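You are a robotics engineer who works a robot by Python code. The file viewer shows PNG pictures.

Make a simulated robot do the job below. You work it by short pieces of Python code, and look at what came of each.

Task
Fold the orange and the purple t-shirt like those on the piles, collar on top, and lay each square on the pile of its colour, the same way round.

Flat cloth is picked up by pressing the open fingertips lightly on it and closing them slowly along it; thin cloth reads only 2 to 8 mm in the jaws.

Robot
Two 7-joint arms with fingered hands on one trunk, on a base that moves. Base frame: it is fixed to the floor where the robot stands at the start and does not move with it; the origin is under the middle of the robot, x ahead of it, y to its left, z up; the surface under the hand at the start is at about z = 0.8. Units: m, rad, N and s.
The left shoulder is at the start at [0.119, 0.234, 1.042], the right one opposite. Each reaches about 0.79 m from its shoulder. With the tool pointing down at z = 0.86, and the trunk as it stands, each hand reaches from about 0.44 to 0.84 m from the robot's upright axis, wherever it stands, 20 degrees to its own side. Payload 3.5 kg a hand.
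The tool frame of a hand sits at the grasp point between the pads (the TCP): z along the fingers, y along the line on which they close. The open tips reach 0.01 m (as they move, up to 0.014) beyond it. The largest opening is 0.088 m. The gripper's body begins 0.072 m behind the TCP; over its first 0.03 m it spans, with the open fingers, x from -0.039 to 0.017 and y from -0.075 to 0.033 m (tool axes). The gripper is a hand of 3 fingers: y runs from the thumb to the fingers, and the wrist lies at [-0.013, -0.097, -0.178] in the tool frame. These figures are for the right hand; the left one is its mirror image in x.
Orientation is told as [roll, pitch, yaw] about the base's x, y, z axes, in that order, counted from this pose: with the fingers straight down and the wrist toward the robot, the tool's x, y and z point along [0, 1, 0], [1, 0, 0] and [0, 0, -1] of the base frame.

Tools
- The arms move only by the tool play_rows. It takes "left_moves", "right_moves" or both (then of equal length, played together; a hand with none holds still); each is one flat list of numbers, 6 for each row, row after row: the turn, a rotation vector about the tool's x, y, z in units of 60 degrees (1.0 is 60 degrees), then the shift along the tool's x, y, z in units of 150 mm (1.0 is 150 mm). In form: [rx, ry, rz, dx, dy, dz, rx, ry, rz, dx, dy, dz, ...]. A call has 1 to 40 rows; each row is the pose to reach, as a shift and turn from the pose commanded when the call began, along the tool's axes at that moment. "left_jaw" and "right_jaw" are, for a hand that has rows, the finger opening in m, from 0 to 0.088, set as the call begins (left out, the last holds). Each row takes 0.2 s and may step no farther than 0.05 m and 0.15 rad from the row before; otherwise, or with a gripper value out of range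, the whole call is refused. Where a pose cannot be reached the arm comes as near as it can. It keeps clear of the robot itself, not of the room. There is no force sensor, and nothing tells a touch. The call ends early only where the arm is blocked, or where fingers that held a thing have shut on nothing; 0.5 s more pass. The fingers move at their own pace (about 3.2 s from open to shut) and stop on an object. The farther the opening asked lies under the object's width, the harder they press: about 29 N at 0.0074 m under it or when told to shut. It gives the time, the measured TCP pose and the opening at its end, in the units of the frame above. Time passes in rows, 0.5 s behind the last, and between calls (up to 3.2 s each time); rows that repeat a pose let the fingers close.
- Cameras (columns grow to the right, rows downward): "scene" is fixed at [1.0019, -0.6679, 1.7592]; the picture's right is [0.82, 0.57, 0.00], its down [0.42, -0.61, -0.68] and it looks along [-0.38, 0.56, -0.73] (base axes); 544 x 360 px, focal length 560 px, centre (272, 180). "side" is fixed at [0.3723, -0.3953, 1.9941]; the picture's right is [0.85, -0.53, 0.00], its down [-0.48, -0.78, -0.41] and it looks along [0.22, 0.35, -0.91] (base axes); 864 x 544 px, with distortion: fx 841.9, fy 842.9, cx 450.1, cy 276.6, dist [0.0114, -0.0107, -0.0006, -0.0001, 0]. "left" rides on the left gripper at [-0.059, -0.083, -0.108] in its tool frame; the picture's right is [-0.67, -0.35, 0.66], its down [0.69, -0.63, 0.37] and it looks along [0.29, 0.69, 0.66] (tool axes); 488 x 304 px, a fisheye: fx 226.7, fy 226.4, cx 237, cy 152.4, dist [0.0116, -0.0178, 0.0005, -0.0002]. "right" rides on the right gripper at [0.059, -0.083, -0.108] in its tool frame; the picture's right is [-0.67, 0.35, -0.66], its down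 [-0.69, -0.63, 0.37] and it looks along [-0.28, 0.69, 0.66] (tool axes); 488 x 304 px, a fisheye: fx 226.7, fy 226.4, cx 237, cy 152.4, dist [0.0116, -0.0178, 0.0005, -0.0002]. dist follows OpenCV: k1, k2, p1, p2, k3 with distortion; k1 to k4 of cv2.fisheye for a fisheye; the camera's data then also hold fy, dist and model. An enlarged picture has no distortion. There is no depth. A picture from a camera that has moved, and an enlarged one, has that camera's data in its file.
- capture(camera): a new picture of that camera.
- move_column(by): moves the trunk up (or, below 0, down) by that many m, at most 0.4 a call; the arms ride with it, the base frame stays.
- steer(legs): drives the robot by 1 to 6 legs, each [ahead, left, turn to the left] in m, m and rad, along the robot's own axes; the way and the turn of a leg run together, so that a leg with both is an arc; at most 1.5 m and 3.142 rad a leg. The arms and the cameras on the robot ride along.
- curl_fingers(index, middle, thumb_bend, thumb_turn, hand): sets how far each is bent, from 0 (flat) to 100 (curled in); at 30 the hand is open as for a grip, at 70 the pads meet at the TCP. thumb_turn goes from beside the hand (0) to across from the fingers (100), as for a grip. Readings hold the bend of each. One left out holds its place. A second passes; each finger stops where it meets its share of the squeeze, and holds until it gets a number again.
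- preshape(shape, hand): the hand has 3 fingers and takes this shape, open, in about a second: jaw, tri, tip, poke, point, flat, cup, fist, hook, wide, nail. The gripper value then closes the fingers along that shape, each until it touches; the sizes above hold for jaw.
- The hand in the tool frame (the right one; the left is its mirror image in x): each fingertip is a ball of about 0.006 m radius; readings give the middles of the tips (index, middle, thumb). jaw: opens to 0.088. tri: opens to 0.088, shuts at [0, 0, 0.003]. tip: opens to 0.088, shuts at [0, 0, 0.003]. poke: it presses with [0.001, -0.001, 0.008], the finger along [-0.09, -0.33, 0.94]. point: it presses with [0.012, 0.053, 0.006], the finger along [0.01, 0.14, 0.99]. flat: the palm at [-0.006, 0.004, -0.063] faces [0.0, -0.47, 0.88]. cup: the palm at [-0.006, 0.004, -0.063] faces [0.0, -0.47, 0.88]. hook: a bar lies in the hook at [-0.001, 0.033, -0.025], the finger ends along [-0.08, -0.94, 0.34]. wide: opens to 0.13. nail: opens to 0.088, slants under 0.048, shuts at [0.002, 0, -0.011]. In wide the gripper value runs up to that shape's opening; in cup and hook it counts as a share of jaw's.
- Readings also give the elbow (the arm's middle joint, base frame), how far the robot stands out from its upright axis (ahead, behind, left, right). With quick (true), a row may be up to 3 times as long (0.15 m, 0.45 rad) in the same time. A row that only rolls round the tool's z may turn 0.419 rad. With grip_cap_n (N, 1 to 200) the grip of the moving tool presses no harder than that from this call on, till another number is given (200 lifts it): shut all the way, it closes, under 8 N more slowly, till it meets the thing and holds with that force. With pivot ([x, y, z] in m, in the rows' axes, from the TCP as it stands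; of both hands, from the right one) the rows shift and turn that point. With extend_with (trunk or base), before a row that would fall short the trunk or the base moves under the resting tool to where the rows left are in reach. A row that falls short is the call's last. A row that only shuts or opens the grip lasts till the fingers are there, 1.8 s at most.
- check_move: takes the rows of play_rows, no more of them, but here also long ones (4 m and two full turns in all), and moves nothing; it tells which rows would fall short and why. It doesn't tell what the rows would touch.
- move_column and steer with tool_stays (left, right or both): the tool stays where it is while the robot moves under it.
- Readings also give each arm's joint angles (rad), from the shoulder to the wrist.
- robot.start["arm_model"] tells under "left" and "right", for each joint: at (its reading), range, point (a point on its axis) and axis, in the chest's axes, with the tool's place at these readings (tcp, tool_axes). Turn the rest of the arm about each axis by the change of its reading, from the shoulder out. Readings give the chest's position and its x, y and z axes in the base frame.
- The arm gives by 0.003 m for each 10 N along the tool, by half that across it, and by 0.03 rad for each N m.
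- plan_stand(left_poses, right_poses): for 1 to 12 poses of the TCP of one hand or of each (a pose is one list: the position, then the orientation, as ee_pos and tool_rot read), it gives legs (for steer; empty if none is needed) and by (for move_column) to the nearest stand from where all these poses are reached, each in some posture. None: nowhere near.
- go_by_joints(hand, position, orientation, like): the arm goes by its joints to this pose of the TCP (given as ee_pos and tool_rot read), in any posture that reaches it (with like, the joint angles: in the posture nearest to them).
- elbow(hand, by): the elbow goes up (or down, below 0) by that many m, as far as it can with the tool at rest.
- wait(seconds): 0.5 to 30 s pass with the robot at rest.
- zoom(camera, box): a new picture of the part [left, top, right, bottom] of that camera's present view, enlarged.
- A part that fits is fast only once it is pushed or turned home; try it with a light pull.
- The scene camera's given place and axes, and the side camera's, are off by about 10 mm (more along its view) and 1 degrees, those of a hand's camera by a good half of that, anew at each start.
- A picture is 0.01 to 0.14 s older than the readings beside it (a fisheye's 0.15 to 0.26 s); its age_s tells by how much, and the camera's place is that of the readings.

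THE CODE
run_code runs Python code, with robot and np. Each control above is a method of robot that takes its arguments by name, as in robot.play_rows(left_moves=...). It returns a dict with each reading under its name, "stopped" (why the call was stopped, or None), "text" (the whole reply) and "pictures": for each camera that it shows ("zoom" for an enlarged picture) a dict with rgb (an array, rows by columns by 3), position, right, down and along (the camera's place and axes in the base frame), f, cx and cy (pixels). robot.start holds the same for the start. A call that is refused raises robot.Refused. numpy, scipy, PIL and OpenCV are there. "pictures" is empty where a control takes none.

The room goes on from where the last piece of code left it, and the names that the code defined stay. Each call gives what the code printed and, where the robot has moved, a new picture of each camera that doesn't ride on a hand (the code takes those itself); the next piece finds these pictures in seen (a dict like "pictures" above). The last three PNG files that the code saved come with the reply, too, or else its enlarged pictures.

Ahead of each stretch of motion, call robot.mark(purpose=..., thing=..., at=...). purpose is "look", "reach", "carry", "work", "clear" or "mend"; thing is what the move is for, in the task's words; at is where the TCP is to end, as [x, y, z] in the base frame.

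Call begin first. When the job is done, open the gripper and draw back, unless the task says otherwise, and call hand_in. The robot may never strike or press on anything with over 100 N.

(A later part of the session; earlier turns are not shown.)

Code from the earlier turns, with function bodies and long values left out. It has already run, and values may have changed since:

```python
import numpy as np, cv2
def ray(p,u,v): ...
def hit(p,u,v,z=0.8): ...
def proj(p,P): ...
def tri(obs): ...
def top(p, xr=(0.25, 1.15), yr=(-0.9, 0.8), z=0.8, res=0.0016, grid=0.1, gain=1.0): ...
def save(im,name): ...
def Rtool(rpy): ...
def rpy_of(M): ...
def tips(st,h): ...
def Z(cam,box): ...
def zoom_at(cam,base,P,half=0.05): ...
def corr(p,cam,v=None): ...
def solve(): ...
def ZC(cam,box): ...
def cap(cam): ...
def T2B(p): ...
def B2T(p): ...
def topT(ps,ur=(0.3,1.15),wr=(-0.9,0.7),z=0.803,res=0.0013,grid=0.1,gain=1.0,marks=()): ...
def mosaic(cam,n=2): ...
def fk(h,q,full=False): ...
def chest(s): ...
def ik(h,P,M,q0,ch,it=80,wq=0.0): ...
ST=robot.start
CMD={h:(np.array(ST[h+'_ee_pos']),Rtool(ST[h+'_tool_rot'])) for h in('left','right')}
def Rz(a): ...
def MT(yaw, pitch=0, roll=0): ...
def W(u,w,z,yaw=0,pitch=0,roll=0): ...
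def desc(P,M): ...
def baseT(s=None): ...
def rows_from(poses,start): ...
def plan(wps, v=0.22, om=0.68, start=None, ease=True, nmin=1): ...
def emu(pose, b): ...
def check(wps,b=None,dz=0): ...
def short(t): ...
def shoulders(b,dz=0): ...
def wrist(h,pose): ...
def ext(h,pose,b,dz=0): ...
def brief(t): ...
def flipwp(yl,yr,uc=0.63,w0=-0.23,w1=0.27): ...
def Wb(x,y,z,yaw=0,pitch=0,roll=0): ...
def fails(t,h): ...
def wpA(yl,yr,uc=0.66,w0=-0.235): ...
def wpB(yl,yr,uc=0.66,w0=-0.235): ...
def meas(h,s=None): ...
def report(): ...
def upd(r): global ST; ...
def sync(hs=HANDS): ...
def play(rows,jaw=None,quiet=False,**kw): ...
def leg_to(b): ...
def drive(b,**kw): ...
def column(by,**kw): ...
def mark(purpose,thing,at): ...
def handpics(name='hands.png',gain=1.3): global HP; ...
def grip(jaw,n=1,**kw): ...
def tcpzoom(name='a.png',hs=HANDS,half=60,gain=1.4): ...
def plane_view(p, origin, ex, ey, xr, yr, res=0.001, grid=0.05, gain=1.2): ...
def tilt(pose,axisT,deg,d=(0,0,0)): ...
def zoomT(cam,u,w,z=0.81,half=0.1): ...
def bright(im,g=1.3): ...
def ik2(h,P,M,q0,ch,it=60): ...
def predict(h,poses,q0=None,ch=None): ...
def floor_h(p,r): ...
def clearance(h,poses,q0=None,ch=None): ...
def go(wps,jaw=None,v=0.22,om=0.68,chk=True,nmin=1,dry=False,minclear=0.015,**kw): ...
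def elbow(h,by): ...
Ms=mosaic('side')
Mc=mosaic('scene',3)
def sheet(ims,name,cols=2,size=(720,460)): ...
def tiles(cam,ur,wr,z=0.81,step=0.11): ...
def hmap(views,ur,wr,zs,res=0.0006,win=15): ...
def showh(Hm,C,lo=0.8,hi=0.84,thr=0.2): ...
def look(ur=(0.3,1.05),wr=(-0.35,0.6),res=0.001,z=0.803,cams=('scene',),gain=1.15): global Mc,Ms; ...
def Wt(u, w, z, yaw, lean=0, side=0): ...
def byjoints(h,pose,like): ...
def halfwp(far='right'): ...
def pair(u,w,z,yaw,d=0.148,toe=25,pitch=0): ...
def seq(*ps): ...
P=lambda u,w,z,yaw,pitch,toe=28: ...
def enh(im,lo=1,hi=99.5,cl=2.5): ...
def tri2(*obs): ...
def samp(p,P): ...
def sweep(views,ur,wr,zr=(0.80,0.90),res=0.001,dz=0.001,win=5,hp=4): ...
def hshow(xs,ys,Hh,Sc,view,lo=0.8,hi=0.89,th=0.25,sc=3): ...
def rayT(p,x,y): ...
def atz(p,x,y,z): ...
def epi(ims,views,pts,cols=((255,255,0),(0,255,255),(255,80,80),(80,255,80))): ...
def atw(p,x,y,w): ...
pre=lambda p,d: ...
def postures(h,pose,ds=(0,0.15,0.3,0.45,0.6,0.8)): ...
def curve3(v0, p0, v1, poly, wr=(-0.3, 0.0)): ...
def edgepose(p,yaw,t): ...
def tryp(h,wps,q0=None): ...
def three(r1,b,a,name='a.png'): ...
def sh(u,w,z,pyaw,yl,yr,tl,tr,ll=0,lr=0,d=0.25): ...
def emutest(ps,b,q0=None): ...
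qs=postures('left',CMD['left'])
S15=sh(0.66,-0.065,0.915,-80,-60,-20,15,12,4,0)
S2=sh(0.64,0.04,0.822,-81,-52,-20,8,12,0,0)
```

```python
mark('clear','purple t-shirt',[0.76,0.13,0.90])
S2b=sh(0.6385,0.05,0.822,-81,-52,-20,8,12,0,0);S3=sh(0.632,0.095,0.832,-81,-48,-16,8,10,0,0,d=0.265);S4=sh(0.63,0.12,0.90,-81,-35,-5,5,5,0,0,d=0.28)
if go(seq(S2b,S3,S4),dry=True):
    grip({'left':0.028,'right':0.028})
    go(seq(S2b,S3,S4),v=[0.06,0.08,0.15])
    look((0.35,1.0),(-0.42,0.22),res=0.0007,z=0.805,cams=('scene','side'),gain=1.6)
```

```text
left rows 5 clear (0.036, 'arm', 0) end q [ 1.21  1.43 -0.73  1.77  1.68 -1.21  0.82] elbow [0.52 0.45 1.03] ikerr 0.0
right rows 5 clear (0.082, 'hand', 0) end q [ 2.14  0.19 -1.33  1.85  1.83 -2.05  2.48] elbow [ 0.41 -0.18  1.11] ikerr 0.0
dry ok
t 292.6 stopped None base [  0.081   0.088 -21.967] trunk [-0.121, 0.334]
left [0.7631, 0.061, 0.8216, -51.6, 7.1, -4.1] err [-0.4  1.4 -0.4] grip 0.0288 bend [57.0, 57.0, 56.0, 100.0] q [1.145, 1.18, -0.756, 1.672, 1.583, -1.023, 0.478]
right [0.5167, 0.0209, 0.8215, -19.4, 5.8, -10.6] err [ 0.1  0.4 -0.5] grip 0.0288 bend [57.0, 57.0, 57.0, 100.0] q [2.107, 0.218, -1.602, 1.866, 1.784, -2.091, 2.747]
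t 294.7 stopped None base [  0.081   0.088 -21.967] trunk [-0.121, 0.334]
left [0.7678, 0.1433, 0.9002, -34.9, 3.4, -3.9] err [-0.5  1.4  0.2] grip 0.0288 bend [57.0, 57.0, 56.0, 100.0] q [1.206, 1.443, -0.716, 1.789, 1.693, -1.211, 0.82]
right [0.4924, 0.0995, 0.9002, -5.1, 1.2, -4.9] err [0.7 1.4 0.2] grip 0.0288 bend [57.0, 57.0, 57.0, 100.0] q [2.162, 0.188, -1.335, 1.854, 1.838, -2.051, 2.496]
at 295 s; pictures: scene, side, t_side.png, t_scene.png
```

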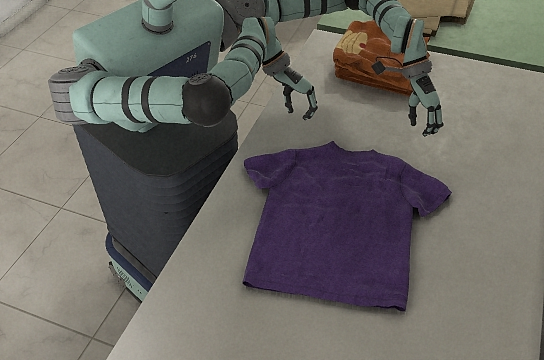

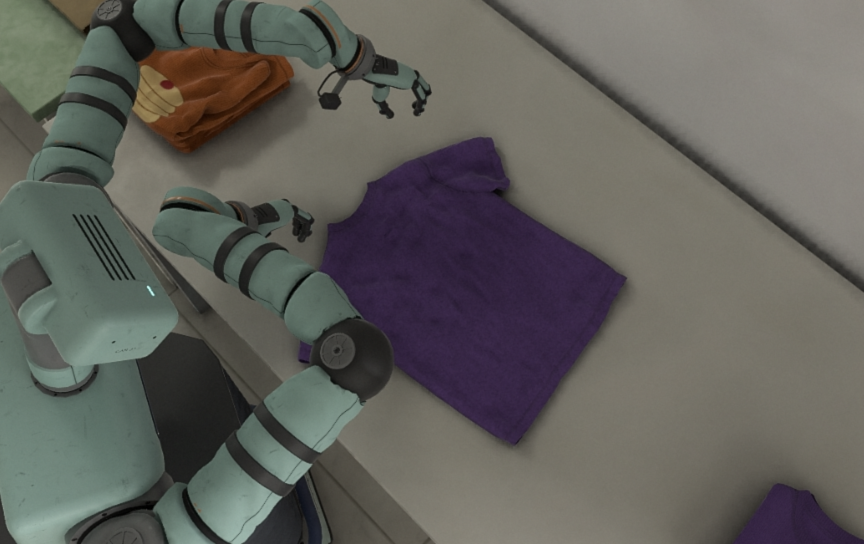

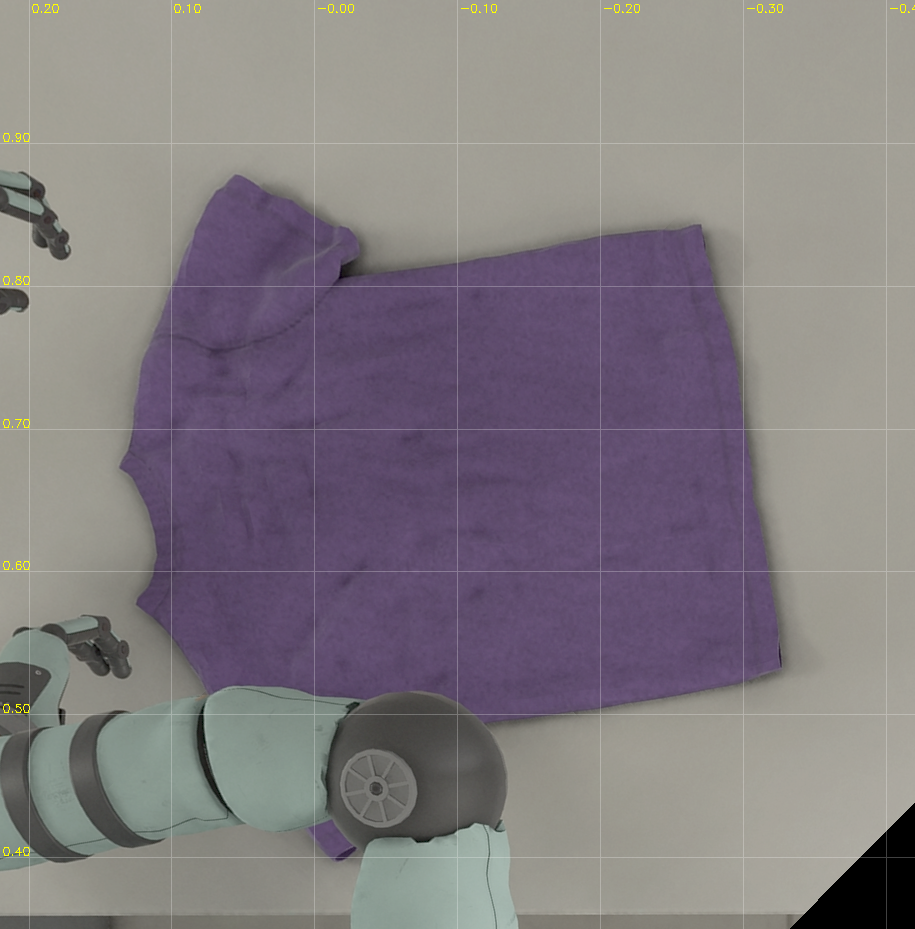

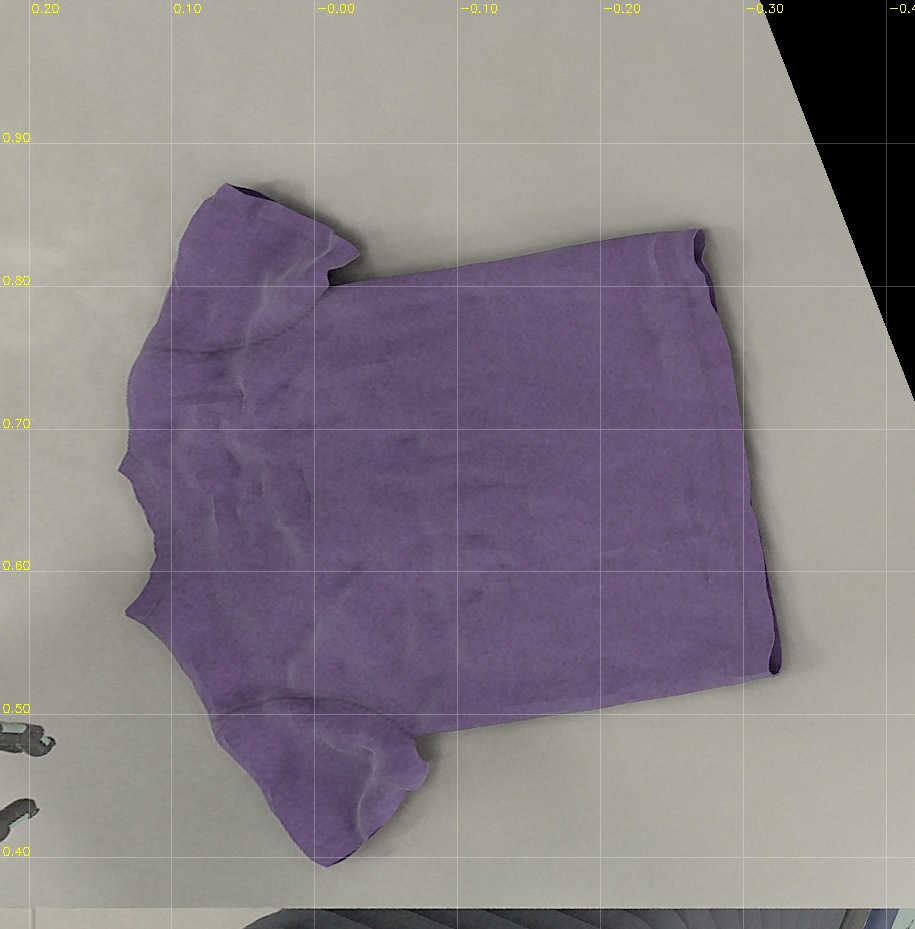

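```python
N0=np.array([0.624,0.127]);ANG=8.3
def SB(a,b_,z=None,N=None,ang=None):
    N=N0 if N is None else N;t=np.radians(ANG if ang is None else ang)
    p=N+a*np.array([np.sin(t),-np.cos(t)])+b_*np.array([np.cos(t),np.sin(t)]);return p if z is None else np.r_[p,z]
def AB(u,w):
    t=np.radians(ANG);d=np.array([u,w])-N0;return np.array([d@[np.sin(t),-np.cos(t)],d@[np.cos(t),np.sin(t)]]).round(4)
def HS(a,b_,z,pitch=0,toe=0): return tilt(W(*SB(a,b_,z),ANG+toe),[np.sin(np.radians(ANG)),-np.cos(np.radians(ANG)),0],pitch)
print(B2T(HS(0,0,1,30)[1][:,2]))
def F(l,r): return {'left':HS(*l),'right':HS(*r)}
far=[F((0.113,0.222,0.809,0,-5),(0.405,0.147,0.809,0,5)),F((0.113,0.09,0.885,15,-5),(0.405,0.088,0.846,15,5)),F((0.113,-0.045,0.826,34,-5),(0.405,0.04,0.826,34,5))]
near=[F((0.118,-0.237,0.809,0,-5),(0.412,-0.147,0.809,0,5)),F((0.118,-0.09,0.89,-10,-5),(0.412,-0.088,0.846,-10,5)),F((0.118,0.045,0.834,-30,-5),(0.412,-0.04,0.826,-30,5))]
for b_ in [(0.03,-0.2,8),(0.05,-0.22,8),(0.01,-0.2,8)]:
    print(b_);emutest(far,b_);emutest(near,b_);print(check(seq(*far,*near),b=b_)[:300])
```

```text
[ 0.49476289  0.0721781  -0.8660254 ]
(0.03, -0.2, 8)
left ext [0.649, 0.475, 0.327] ikerr 0.067 elbow z 1.0 q0 [ 1.72  0.39 -1.38  0.36  1.67 -0.93  0.58] q1 [ 1.71  1.05 -1.73  2.18  0.53 -1.63  2.4 ]
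right ext [0.573, 0.472, 0.4] ikerr 0.0 elbow z 0.95 q0 [ 1.61  0.6  -1.06  0.75  1.39 -1.14  0.76] q1 [ 1.22  1.02 -1.07  1.87  0.39 -1.22  1.74]
left ext [0.212, 0.375, 0.574] ikerr 0.047 elbow z 0.91 q0 [ 1.11  0.94 -0.93  2.48  1.53 -2.39  2.4 ] q1 [ 1.58  0.39 -0.47  0.72  1.52 -2.11  1.08]
right ext [0.283, 0.368, 0.485] ikerr 0.0 elbow z 1.04 q0 [ 1.45  1.3  -1.27  2.36  1.24 -1.52  1.9 ] q1 [ 1.68  0.98 -1.3   1.44  2.06 -1.66  1.25]
left hand would fall short: row 1, 2, 4 (row 1: the arm is stretched; short by 0.06 m and 0.035 rad; the last pose is in reach with the trunk moved by -0.05 m; with extend_with the robot looks for a place from which the rows are in reach)
left fingertips at the last pose, as now bent (base frame): [
(0.05, -0.22, 8)
left ext [0.63, 0.454, 0.307] ikerr 0.495 elbow z 0.89 q0 [ 1.75  0.29 -1.25  0.08  1.71 -0.94  0.34] q1 [ 2.63  0.17 -2.54  2.31 -2.83  1.39 -0.24]
right ext [0.559, 0.458, 0.388] ikerr 0.0 elbow z 0.95 q0 [ 1.6   0.63 -1.08  0.91  1.35 -1.19  0.92] q1 [ 1.25  0.99 -1.12  1.93  0.41 -1.33  1.82]
left ext [0.188, 0.354, 0.554] ikerr 0.075 elbow z 0.85 q0 [ 0.84  0.87 -0.68  2.48  1.61 -2.61  2.36] q1 [ 1.44  0.26 -0.    0.93  1.27 -2.45  1.15]
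right ext [0.271, 0.355, 0.471] ikerr 0.0 elbow z 1.04 q0 [ 1.5   1.24 -1.31  2.41  1.26 -1.63  2.04] q1 [ 1.69  0.97 -1.31  1.52  2.05 -1.65  1.35]
left hand would fall short: row 1, 4, 5 (row 1: the arm is stretched; short by 0.038 m and 0.017 rad; another posture of the arm reaches the last pose; with extend_with the robot looks for a place from which the rows are in reach)
left fingertips at the last pose, as now bent (base frame): [[0.75, 0
(0.01, -0.2, 8)
left ext [0.669, 0.495, 0.346] ikerr 1.262 elbow z 0.94 q0 [ 1.73  0.25 -1.35  0.06  1.78 -0.9   0.36] q1 [ 2.94  2.54  2.08  0.06  1.76 -2.83 -2.97]
right ext [0.593, 0.491, 0.419] ikerr 0.0 elbow z 0.95 q0 [ 1.68  0.46 -1.01  0.42  1.44 -1.06  0.53] q1 [ 1.24  0.99 -1.06  1.78  0.38 -1.15  1.7 ]
left ext [0.23, 0.395, 0.594] ikerr 0.024 elbow z 0.95 q0 [ 1.26  1.   -1.05  2.48  1.44 -2.17  2.33] q1 [ 1.77  0.35 -0.79  0.34  1.67 -1.83  0.82]
right ext [0.302, 0.388, 0.505] ikerr 0.0 elbow z 1.03 q0 [ 1.44  1.29 -1.24  2.29  1.25 -1.49  1.83] q1 [ 1.68  0.93 -1.28  1.32  2.06 -1.67  1.19]
left hand would fall short: row 1, 2, 4 (row 1: the arm is stretched; short by 0.082 m and 0.052 rad; the last pose is in reach with the trunk moved by -0.1 m; with extend_with the robot looks for a place from which the rows are in reach)
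left fingertips at the last pose, as now bent (base frame): [
at 295 s; pictures: scene, side
```

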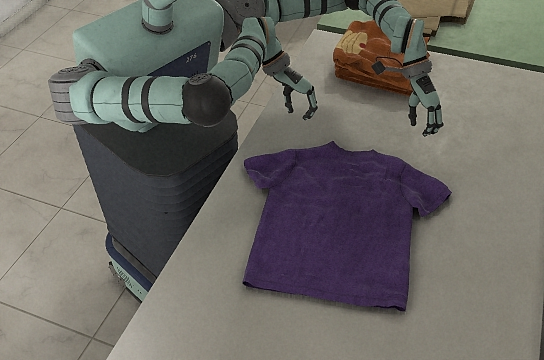

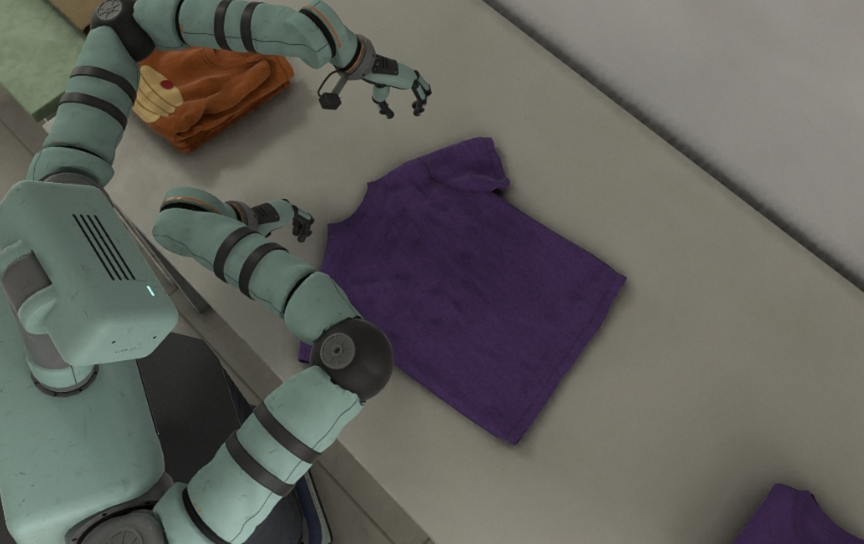

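```python
bF=(0.088,-0.17,-1);emutest(far,bF)
mark('reach','purple t-shirt',list(SB(0.113,0.222,0.809)))
drive(bF)
up=F((0.113,0.218,0.845,2,-5),(0.405,0.147,0.84,0,5))
m=F((0.085,0.17,0.895,3,-12),(0.32,0.05,0.90,0,5))
if go(seq(m,up),jaw={'left':0.036,'right':0.036},dry=True):
    go(seq(m,up),jaw={'left':0.036,'right':0.036},v=[0.22,0.16])
    zl=ZC('left',[172,140,292,260]);zr=ZC('right',[196,140,316,260])
    sheet([enh(zl['rgb'],cl=1.5),enh(zr['rgb'],cl=1.5)],'a.png',2,(640,640))
```

```text
left ext [0.554, 0.38, 0.245] ikerr 0.006 elbow z 0.93 q0 [ 1.5   0.74 -0.94  0.94  1.28 -1.26  0.97] q1 [ 1.02  1.12 -1.1   2.48  0.53 -2.04  2.22]
right ext [0.549, 0.448, 0.377] ikerr 0.0 elbow z 0.93 q0 [ 1.61  0.57 -1.08  1.    1.35 -1.2   0.91] q1 [ 1.23  0.92 -1.09  1.97  0.38 -1.28  1.71]
t 297.1 stopped None base [ 0.093 -0.174 -0.94 ] trunk [-0.121, 0.334]
left [0.709, 0.1234, 0.8999, -14.2, 3.4, -3.9] err [0. 0. 0.] grip 0.0288 bend [57.0, 57.0, 56.0, 100.0] q [1.204, 1.443, -0.716, 1.789, 1.693, -1.21, 0.819]
right [0.4669, -0.0158, 0.8996, 15.7, 1.2, -4.9] err [0. 0. 0.] grip 0.0288 bend [57.0, 57.0, 57.0, 100.0] q [2.162, 0.188, -1.337, 1.855, 1.838, -2.051, 2.499]
left rows 12 clear (0.108, 'hand', 11) end q [ 1.53  0.8  -0.94  1.04  1.3  -1.32  1.03] elbow [0.49 0.17 1.  ] ikerr 0.0
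right rows 12 clear (0.105, 'hand', 11) end q [ 1.63  0.56 -1.01  1.    1.36 -1.3   0.91] elbow [ 0.5  -0.45  1.  ] ikerr 0.0001
dry ok
t 300.2 stopped None base [ 0.093 -0.174 -0.94 ] trunk [-0.121, 0.334]
left [0.8565, 0.0466, 0.8448, 3.2, 2.1, 0.4] err [ 0.5 -0.1 -0.2] grip 0.0349 bend [53.0, 53.0, 55.0, 100.0] q [1.522, 0.822, -0.927, 1.084, 1.297, -1.339, 1.054]
right [0.8286, -0.2527, 0.8399, 13.3, -0.2, -0.0] err [ 0.7 -0.1 -0.1] grip 0.0349 bend [54.0, 54.0, 55.0, 100.0] q [1.635, 0.571, -1.014, 1.03, 1.37, -1.314, 0.937]
at 300 s; pictures: scene, side, a.png
```

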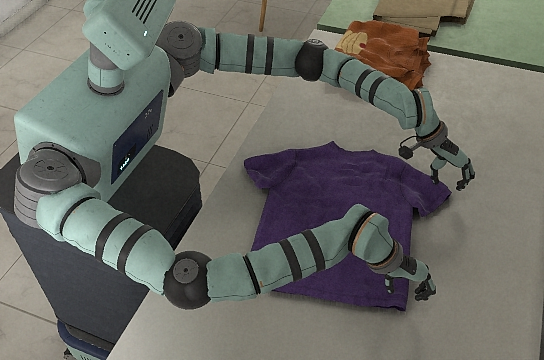

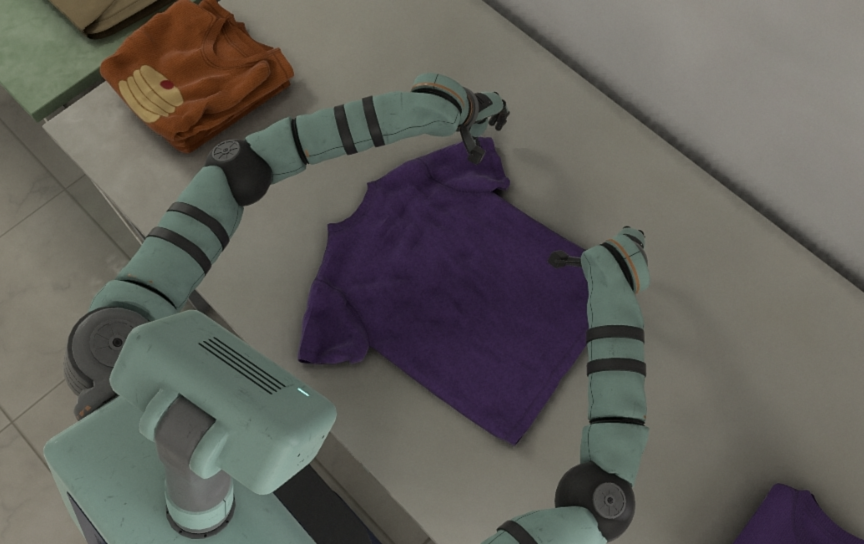

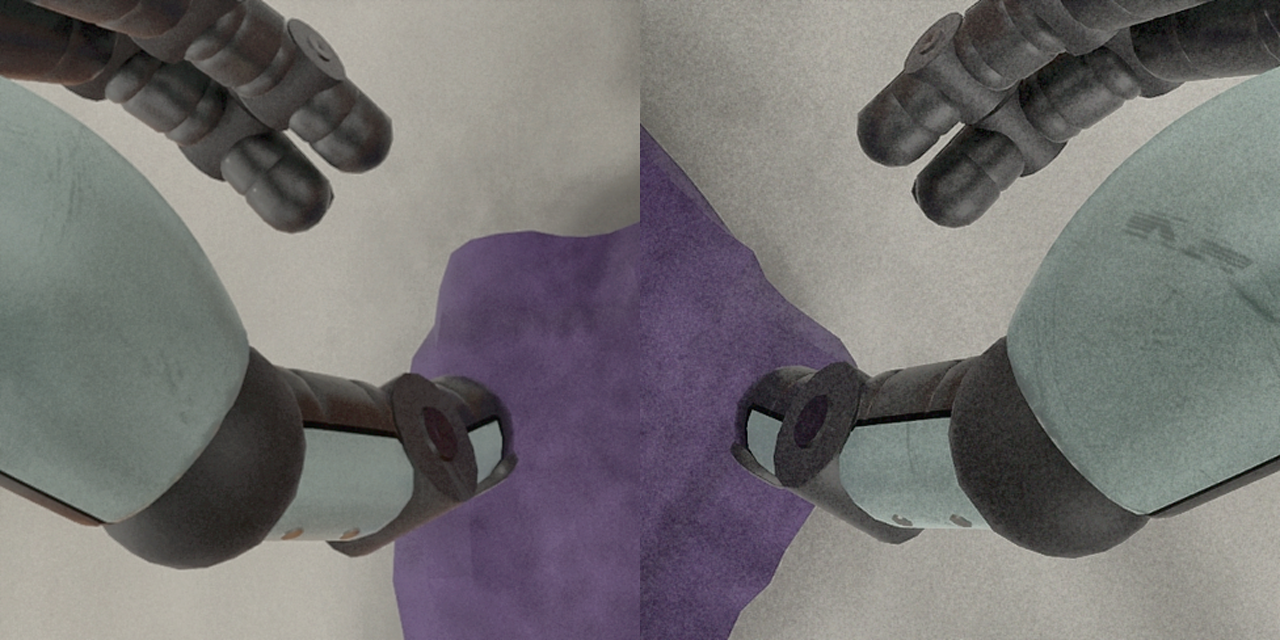

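```python
k=488/640
for z in (0.81,0.82): print(z,AB(*atz(zl,462*k,243*k,z)[:2]),AB(*atz(zr,205*k,345*k,z)[:2]),AB(*atz(zr,110*k,250*k,z)[:2]))
G=F((0.113,0.221,0.8085,0,-5),(0.405,0.146,0.8085,0,5))
go(seq(G),v=0.06)
tcpzoom('a.png',gain=1.6)
```

```text
0.81 [0.1121 0.2406] [0.4229 0.1571] [0.4001 0.1563]
0.82 [0.116  0.2325] [0.4177 0.15  ] [0.3966 0.1493]
t 301.7 stopped None base [ 0.093 -0.174 -0.94 ] trunk [-0.121, 0.334]
left [0.8588, 0.0467, 0.8107, 3.2, -0.0, 0.3] err [-0.2 -0.4  2.2] grip 0.0352 bend [53.0, 53.0, 54.0, 100.0] q [1.496, 0.764, -0.932, 0.981, 1.283, -1.281, 0.99]
right [0.8269, -0.253, 0.8107, 13.3, -0.3, 0.0] err [-0.  -0.3  2.2] grip 0.0352 bend [54.0, 54.0, 55.0, 100.0] q [1.59, 0.55, -1.025, 1.011, 1.319, -1.255, 0.925]
at 302 s; pictures: scene, side, a.png
```

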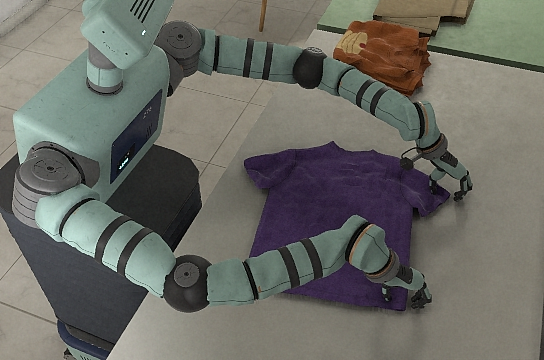

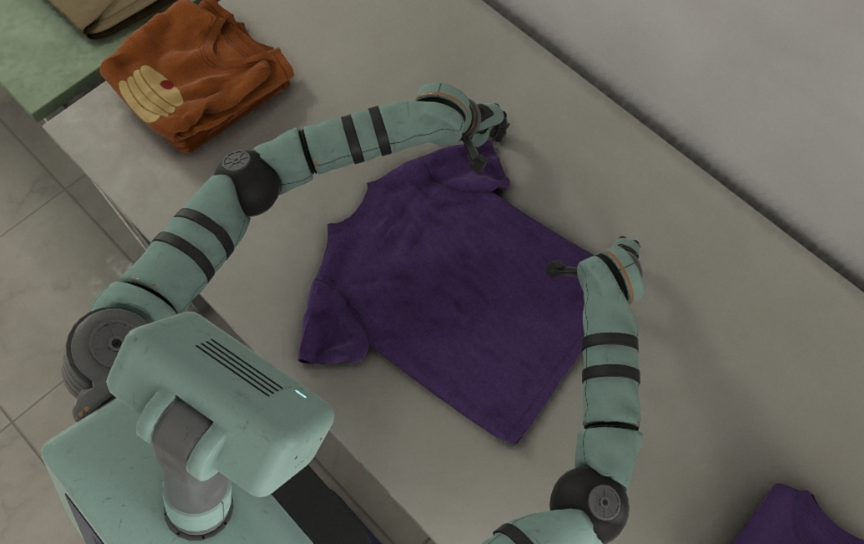

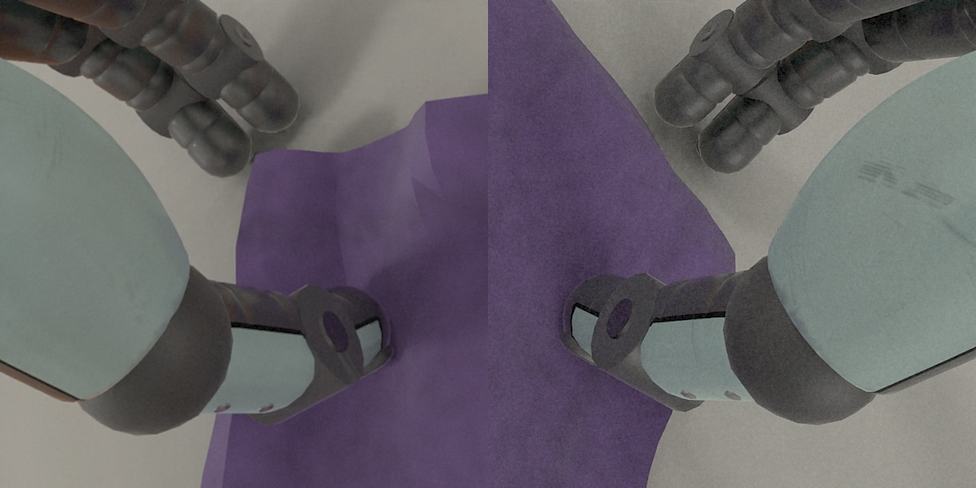

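```python
grip({'left':0.0,'right':0.0})
mark('work','purple t-shirt',list(SB(0.113,-0.03,0.83)))
go(seq(F((0.113,0.205,0.835,2,-5),(0.405,0.139,0.825,2,5))),v=0.07)
print(ST['left_fingertips'],ST['right_fingertips'])
tcpzoom('a.png',gain=1.6)
```

```text
t 304.5 stopped None base [ 0.093 -0.174 -0.94 ] trunk [-0.121, 0.334]
left [0.8587, 0.0469, 0.8112, 3.2, 0.1, 0.3] err [-0.3 -0.2  2.7] grip 0.0 bend [71.0, 71.0, 70.0, 100.0] q [1.497, 0.764, -0.932, 0.979, 1.283, -1.281, 0.988]
right [0.8267, -0.2523, 0.8112, 13.3, -0.1, 0.0] err [-0.2  0.3  2.7] grip 0.0 bend [71.0, 71.0, 69.0, 100.0] q [1.59, 0.55, -1.025, 1.011, 1.318, -1.255, 0.925]
t 305.7 stopped None base [ 0.093 -0.174 -0.94 ] trunk [-0.121, 0.334]
left [0.8441, 0.0447, 0.8352, 3.2, 1.7, 0.4] err [ 0.9 -0.1  0.2] grip 0.0 bend [71.0, 71.0, 70.0, 100.0] q [1.484, 0.846, -0.92, 1.166, 1.285, -1.363, 1.108]
right [0.8207, -0.254, 0.8255, 13.3, 2.0, -0.3] err [ 0.7 -0.3  0.5] grip 0.0 bend [71.0, 71.0, 69.0, 100.0] q [1.581, 0.607, -1.021, 1.138, 1.29, -1.283, 1.005]
[[-0.0064, 0.0014, 0.0033], [0.0088, 0.0028, 0.0038], [0.001, -0.0053, 0.0028]] [[0.0044, 0.0001, 0.0029], [-0.0103, 0.0019, 0.0054], [-0.0019, -0.0074, 0.0034]]
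at 306 s; pictures: scene, side, a.png
```

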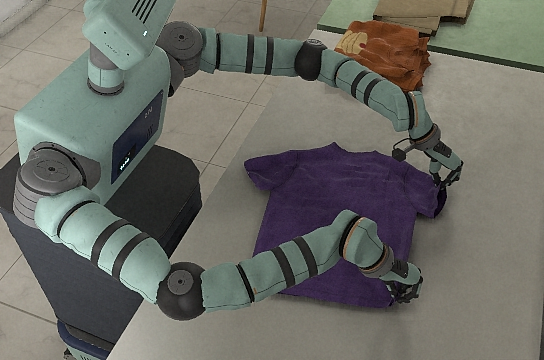

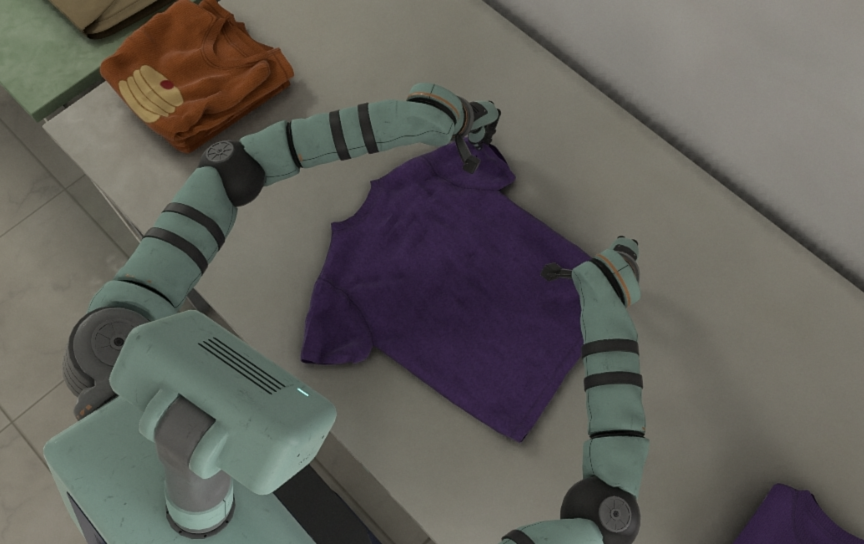

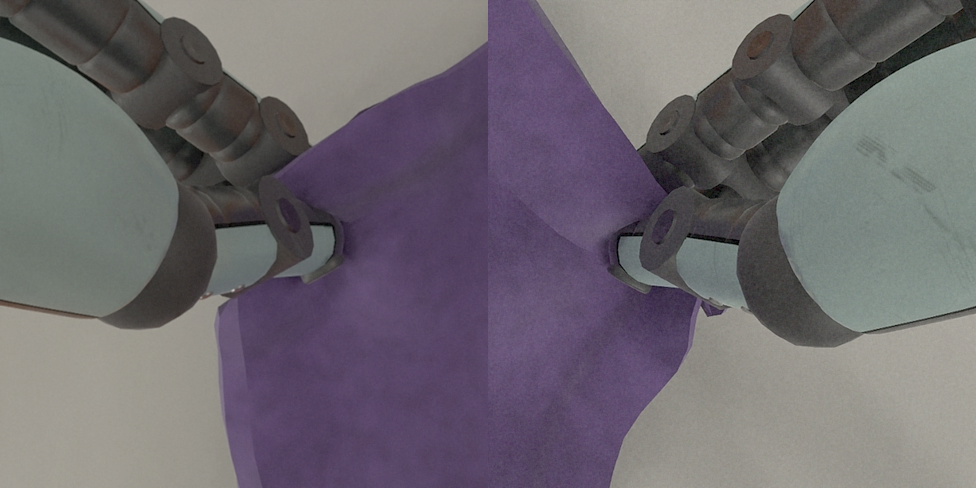

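```python
def shirtview(ps,ar=(-0.06,0.50),br=(-0.29,0.29),z=0.808,res=0.0007,gain=1.6,lines=(-0.087,0,0.087)):
    t=np.radians(ANG);im=plane_view(ps,[*N0,z],[np.sin(t),-np.cos(t),0],[np.cos(t),np.sin(t),0],ar,br,res=res,grid=0.05,gain=gain)
    for l in lines:
        r=int((br[1]-l)/res);im[r,::3]=(0,255,255)
    return im
def look2(br=(-0.29,0.29),z=0.808,ar=(-0.06,0.50),res=0.0007,**kw):
    global Ms,Mc
    c=SB(np.mean(ar),np.mean(br));h=max(ar[1]-ar[0],br[1]-br[0])*0.62
    Ms=mosaic('side');Mc=mosaic('scene',3)
    save(np.hstack([shirtview(Ms,ar,br,z,res,**kw),shirtview(Mc,ar,br,z,res,**kw)]),'a.png')
wps=[F((0.113,0.165,0.875,6,-5),(0.405,0.122,0.843,6,5)),F((0.113,0.10,0.893,14,-5),(0.405,0.098,0.852,14,5)),F((0.113,0.035,0.872,22,-5),(0.405,0.073,0.846,22,5))]
if go(seq(*wps),v=0.12): look2()
```

```text
t 308.9 stopped None base [ 0.093 -0.174 -0.94 ] trunk [-0.121, 0.334]
left [0.6754, 0.0201, 0.8717, 3.0, 21.9, 1.9] err [ 0.5 -0.2 -0.3] grip 0.0 bend [71.0, 71.0, 70.0, 100.0] q [1.258, 1.222, -0.939, 2.25, 0.97, -1.723, 1.93]
right [0.7554, -0.2636, 0.8464, 13.6, 21.7, -1.6] err [ 0.7 -0.4  0.4] grip 0.0 bend [71.0, 70.0, 70.0, 100.0] q [1.379, 0.853, -1.011, 1.792, 0.812, -1.3, 1.464]
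at 309 s; pictures: scene, side, a.png
```

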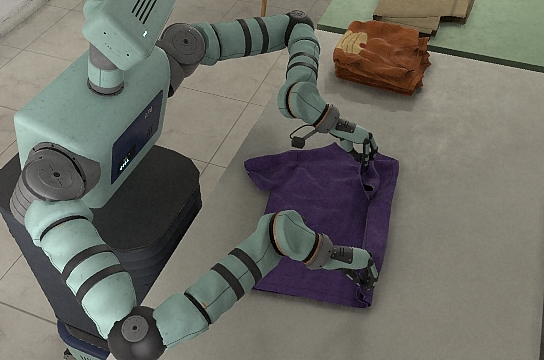

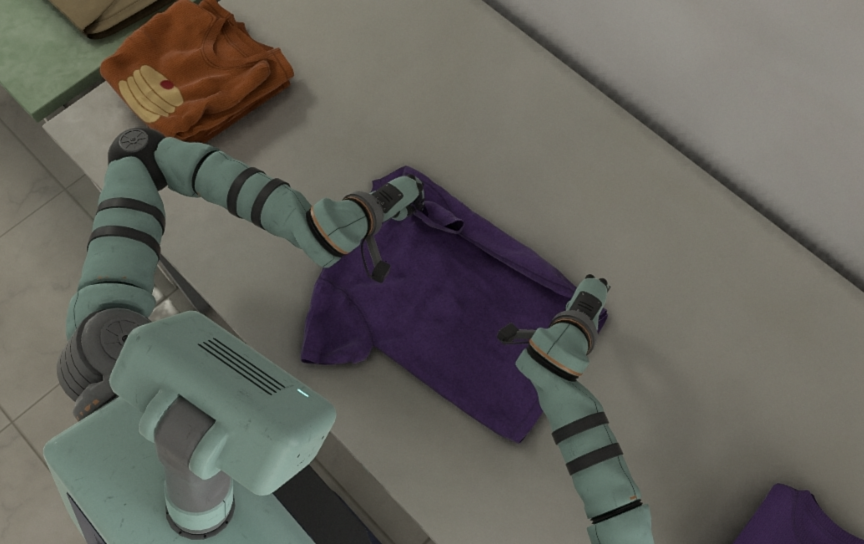

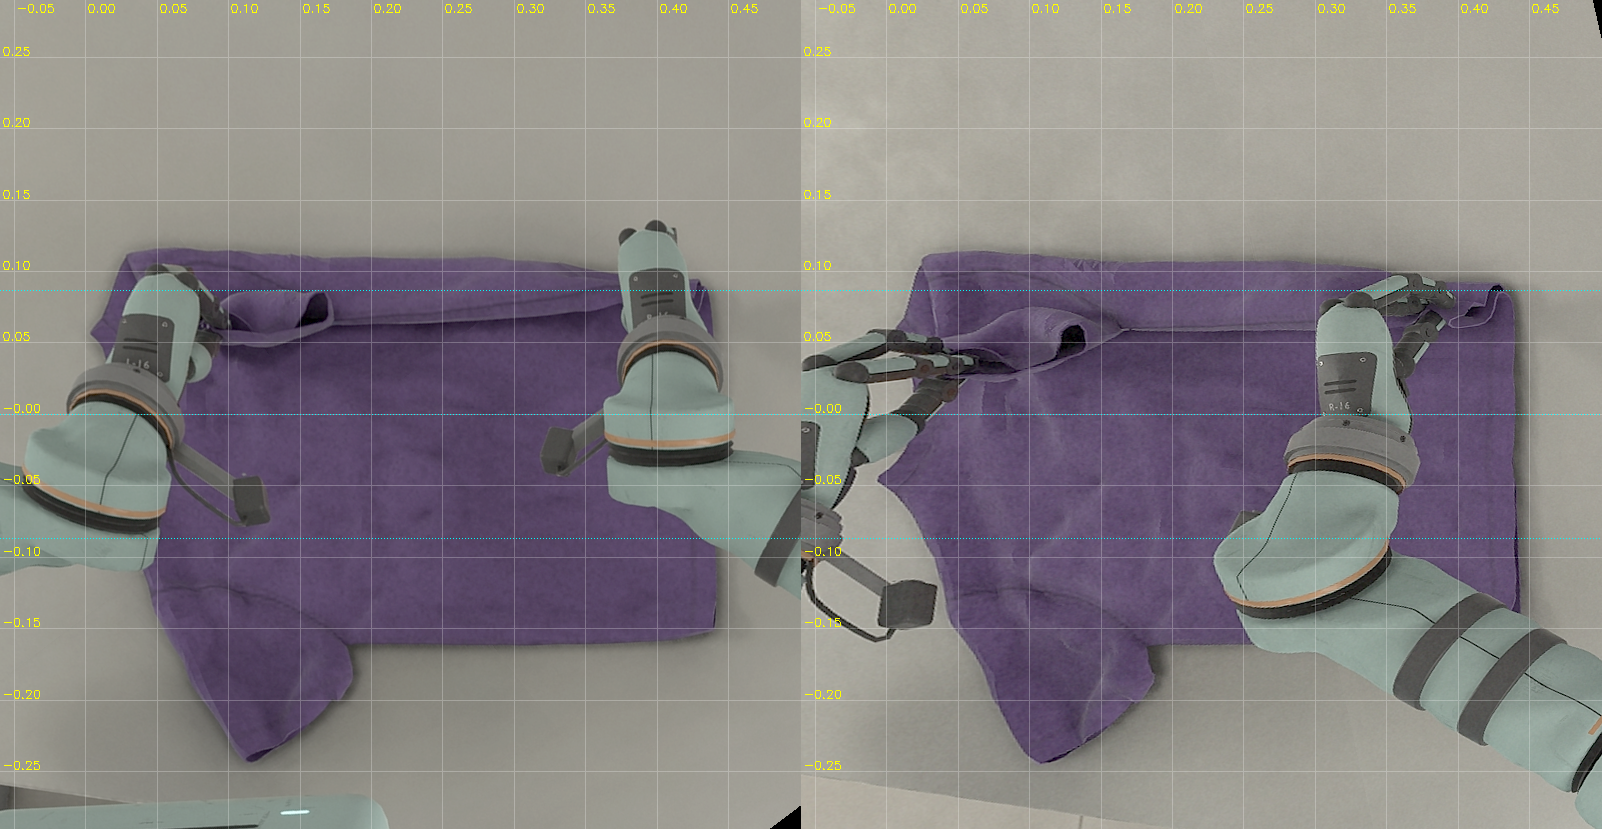

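```python
N0=SB(0,0.005)
wps=[F((0.114,-0.008,0.85,26,-5),(0.405,0.052,0.836,27,5)),F((0.115,-0.033,0.828,29,-5),(0.405,0.038,0.824,31,5))]
if go(seq(*wps),v=0.08): look2(br=(-0.27,0.15))
```

```text
t 310.5 stopped None base [ 0.093 -0.174 -0.94 ] trunk [-0.121, 0.334]
left [0.613, 0.0091, 0.8273, 2.4, 29.0, 3.0] err [ 0.1 -0.  -0.7] grip 0.0 bend [71.0, 71.0, 70.0, 100.0] q [1.07, 1.166, -1.049, 2.459, 0.668, -1.944, 2.162]
right [0.725, -0.2678, 0.8237, 14.1, 30.9, -2.8] err [-0.  -0.2 -0.3] grip 0.0 bend [71.0, 70.0, 70.0, 100.0] q [1.215, 0.876, -1.023, 1.957, 0.468, -1.299, 1.621]
at 311 s; pictures: scene, side, a.png
```

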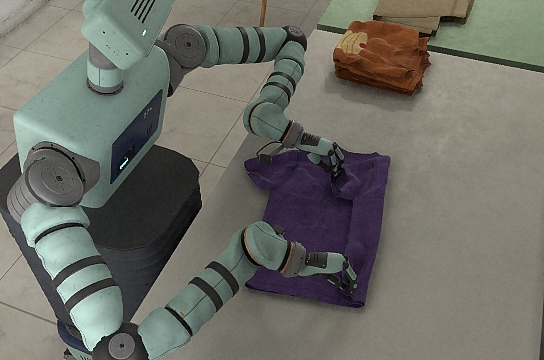

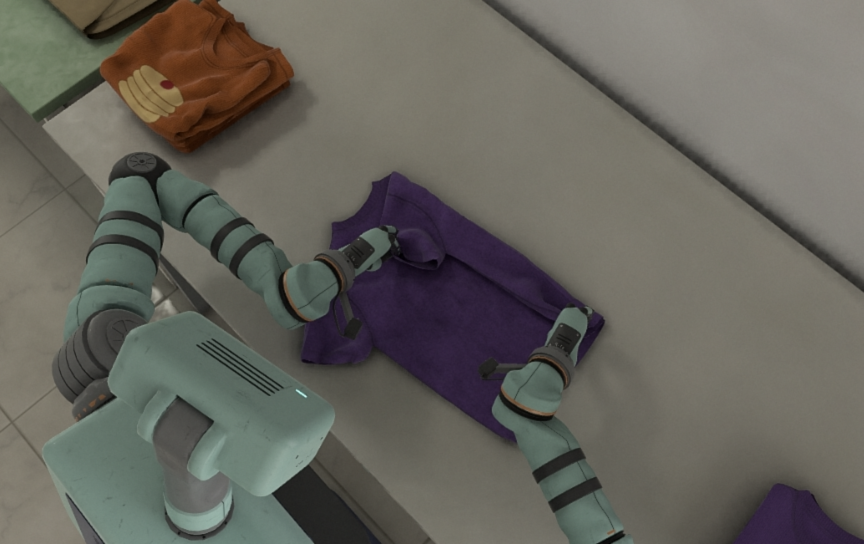

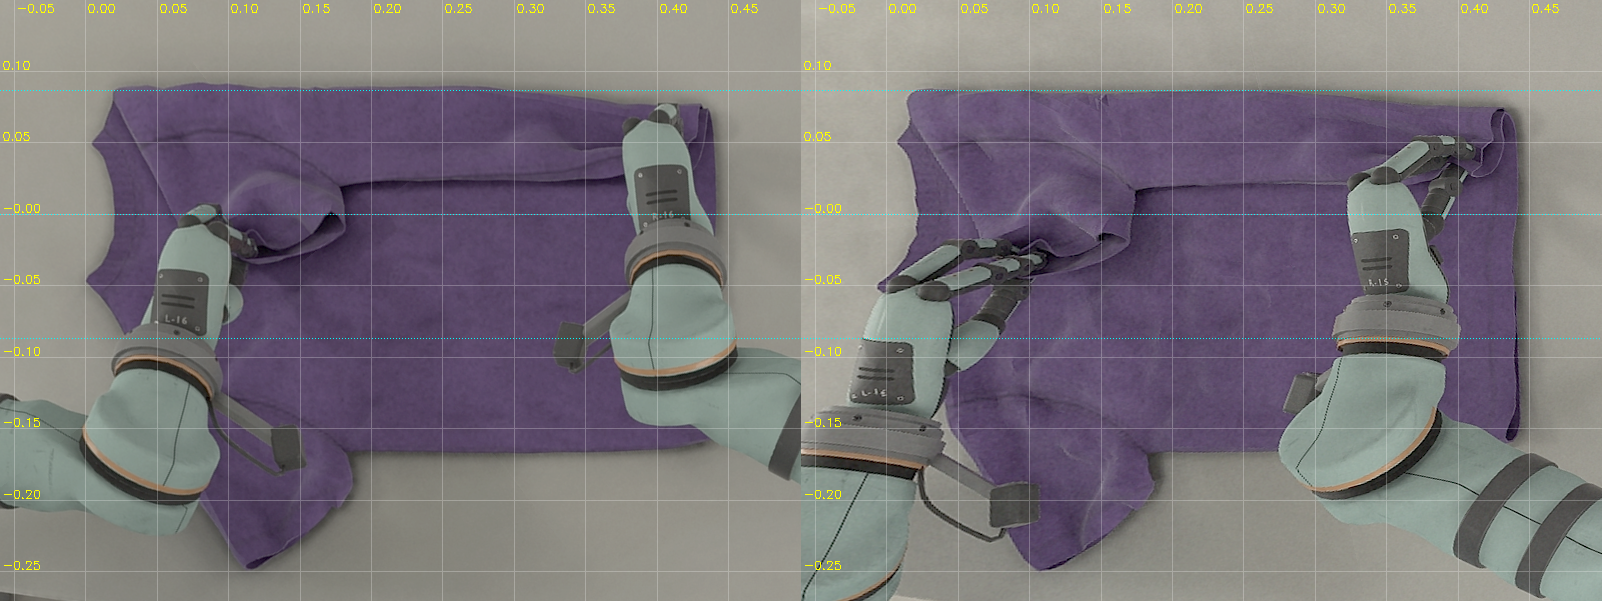

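```python
mark('clear','purple t-shirt',list(SB(0.115,-0.08,0.88)))
wps=[F((0.115,-0.055,0.831,25,-5),(0.405,0.014,0.827,29,5)),F((0.116,-0.085,0.875,10,-5),(0.408,-0.03,0.875,12,5))]
if go(seq(*wps),dry=True):
    grip({'left':0.028,'right':0.028})
    go(seq(*wps),v=[0.06,0.14]);look2(br=(-0.27,0.15))
near=[F((0.118,-0.237,0.809,0,-5),(0.412,-0.147,0.809,0,5)),F((0.118,-0.09,0.893,-10,-5),(0.412,-0.09,0.85,-12,5)),F((0.118,0.035,0.838,-25,-5),(0.412,-0.045,0.826,-30,5)),F((0.118,0.06,0.843,-22,-5),(0.412,-0.02,0.83,-28,5))]
for b_ in [(0.0,-0.12,0),(0.02,-0.09,0),(-0.01,-0.17,-1),(0.0,-0.14,-4)]:
    print(b_);emutest(near,b_)
```

```text
left rows 4 clear (0.066, 'hand', 0) end q [ 1.06  1.07 -0.61  2.48  1.52 -2.35  2.22] elbow [0.41 0.27 0.94] ikerr 0.0254
right rows 4 clear (0.055, 'cam', 0) end q [ 1.37  0.98 -0.92  2.11  1.19 -1.65  1.62] elbow [ 0.44 -0.59  0.98] ikerr 0.0
4 left hand would fall short: row 2, 3, 4 (row 2: joint 4 at its end (1 is at the shoulder); short by 0.007 m and 0.035 rad; another posture of the arm reaches the last pose; with extend_with the robot looks for a place from which t
NOT MOVED
(0.0, -0.12, 0)
left ext [0.241, 0.389, 0.553, 0.567] ikerr 0.001 elbow z 0.91 q0 [ 1.2   0.79 -0.98  2.48  1.71 -2.64  2.72] q1 [ 1.57  0.38 -0.35  0.74  1.26 -2.    1.08]
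right ext [0.338, 0.429, 0.536, 0.554] ikerr 0.0 elbow z 1.0 q0 [ 1.27  1.23 -1.01  2.11  1.29 -1.39  1.43] q1 [ 1.68  0.69 -1.11  0.88  1.98 -1.75  0.86]
(0.02, -0.09, 0)
left ext [0.243, 0.379, 0.538, 0.552] ikerr 0.0 elbow z 0.92 q0 [ 1.39  0.73 -1.18  2.48  1.81 -2.66  2.97] q1 [ 1.51  0.34 -0.33  0.9   1.29 -2.12  1.24]
right ext [0.318, 0.408, 0.515, 0.532] ikerr 0.0 elbow z 1.01 q0 [ 1.22  1.36 -0.99  2.19  1.28 -1.31  1.4 ] q1 [ 1.64  0.83 -1.13  1.08  2.01 -1.74  0.91]
(-0.01, -0.17, -1)
left ext [0.222, 0.384, 0.554, 0.568] ikerr 0.023 elbow z 0.9 q0 [ 0.98  0.95 -0.75  2.48  1.56 -2.46  2.4 ] q1 [ 1.55  0.5  -0.38  0.72  1.33 -1.96  0.99]
right ext [0.358, 0.45, 0.557, 0.575] ikerr 0.0 elbow z 0.98 q0 [ 1.34  1.02 -1.03  2.02  1.29 -1.53  1.52] q1 [ 1.75  0.46 -1.07  0.63  1.91 -1.76  0.82]
(0.0, -0.14, -4)
left ext [0.213, 0.367, 0.534, 0.548] ikerr 0.034 elbow z 0.88 q0 [ 0.97  0.86 -0.77  2.48  1.8  -2.81  2.75] q1 [ 1.42  0.4  -0.03  0.93  1.13 -2.22  1.11]
right ext [0.356, 0.448, 0.556, 0.574] ikerr 0.0 elbow z 0.98 q0 [ 1.35  1.05 -1.05  2.03  1.29 -1.46  1.45] q1 [ 1.75  0.47 -1.1   0.65  1.94 -1.75  0.78]
at 311 s; pictures: scene, side
```

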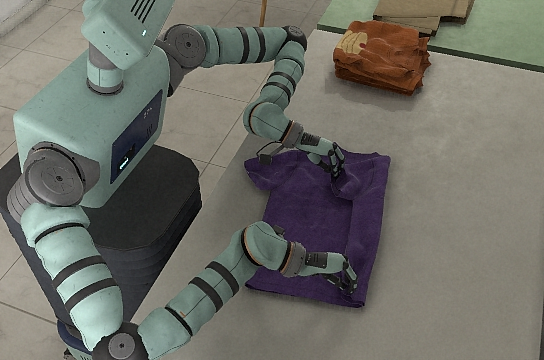

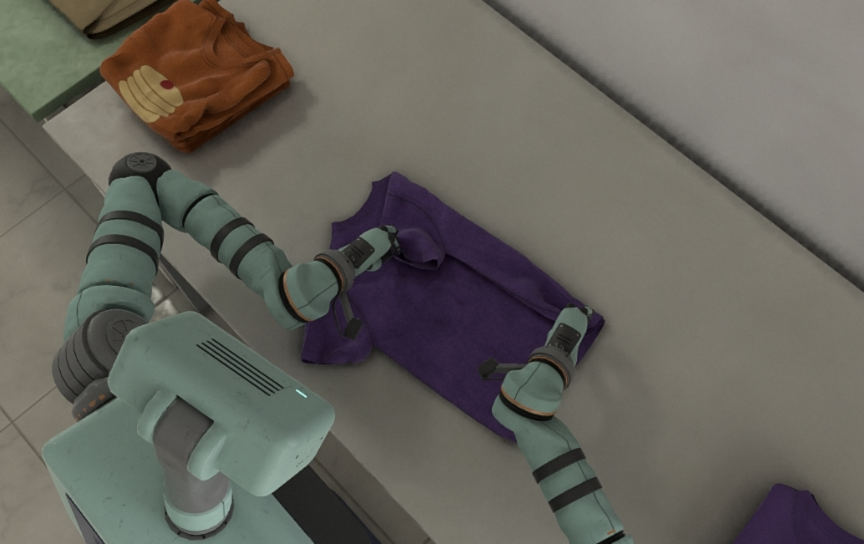

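```python
wps=[F((0.115,-0.053,0.831,21,-5),(0.405,0.014,0.827,29,5)),F((0.116,-0.068,0.875,2,-5),(0.408,-0.025,0.875,10,5))]
if go(seq(*wps),dry=True):
    grip({'left':0.028,'right':0.028})
    go(seq(*wps),v=[0.06,0.14]);look2(br=(-0.27,0.15))
```

```text
left rows 5 clear (0.065, 'hand', 0) end q [ 1.31  1.25 -0.84  2.4   1.58 -1.99  2.1 ] elbow [0.41 0.29 1.01] ikerr 0.0
right rows 5 clear (0.051, 'cam', 0) end q [ 1.4   0.98 -0.94  2.07  1.24 -1.64  1.6 ] elbow [ 0.45 -0.59  0.99] ikerr 0.0001
dry ok
t 312.0 stopped None base [ 0.093 -0.174 -0.94 ] trunk [-0.121, 0.334]
left [0.6131, 0.0091, 0.8275, 2.4, 28.9, 2.9] err [ 0.3 -0.1 -0.5] grip 0.0304 bend [57.0, 57.0, 56.0, 100.0] q [1.07, 1.166, -1.047, 2.459, 0.672, -1.943, 2.162]
right [0.7252, -0.2676, 0.8238, 14.1, 31.0, -2.8] err [ 0.2 -0.1 -0.2] grip 0.0298 bend [57.0, 57.0, 56.0, 100.0] q [1.215, 0.876, -1.023, 1.955, 0.468, -1.299, 1.621]
t 313.7 stopped None base [ 0.093 -0.174 -0.94 ] trunk [-0.121, 0.334]
left [0.579, 0.003, 0.8743, 3.4, 1.9, 0.4] err [ 0.5 -0.1 -0.7] grip 0.0307 bend [57.0, 57.0, 56.0, 100.0] q [1.314, 1.243, -0.84, 2.409, 1.592, -2.018, 2.121]
right [0.6639, -0.2804, 0.8744, 13.6, 10.2, -1.0] err [ 0.8 -0.8 -0.6] grip 0.0298 bend [57.0, 57.0, 56.0, 100.0] q [1.405, 0.99, -0.942, 2.087, 1.232, -1.637, 1.606]
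at 314 s; pictures: scene, side, a.png
```

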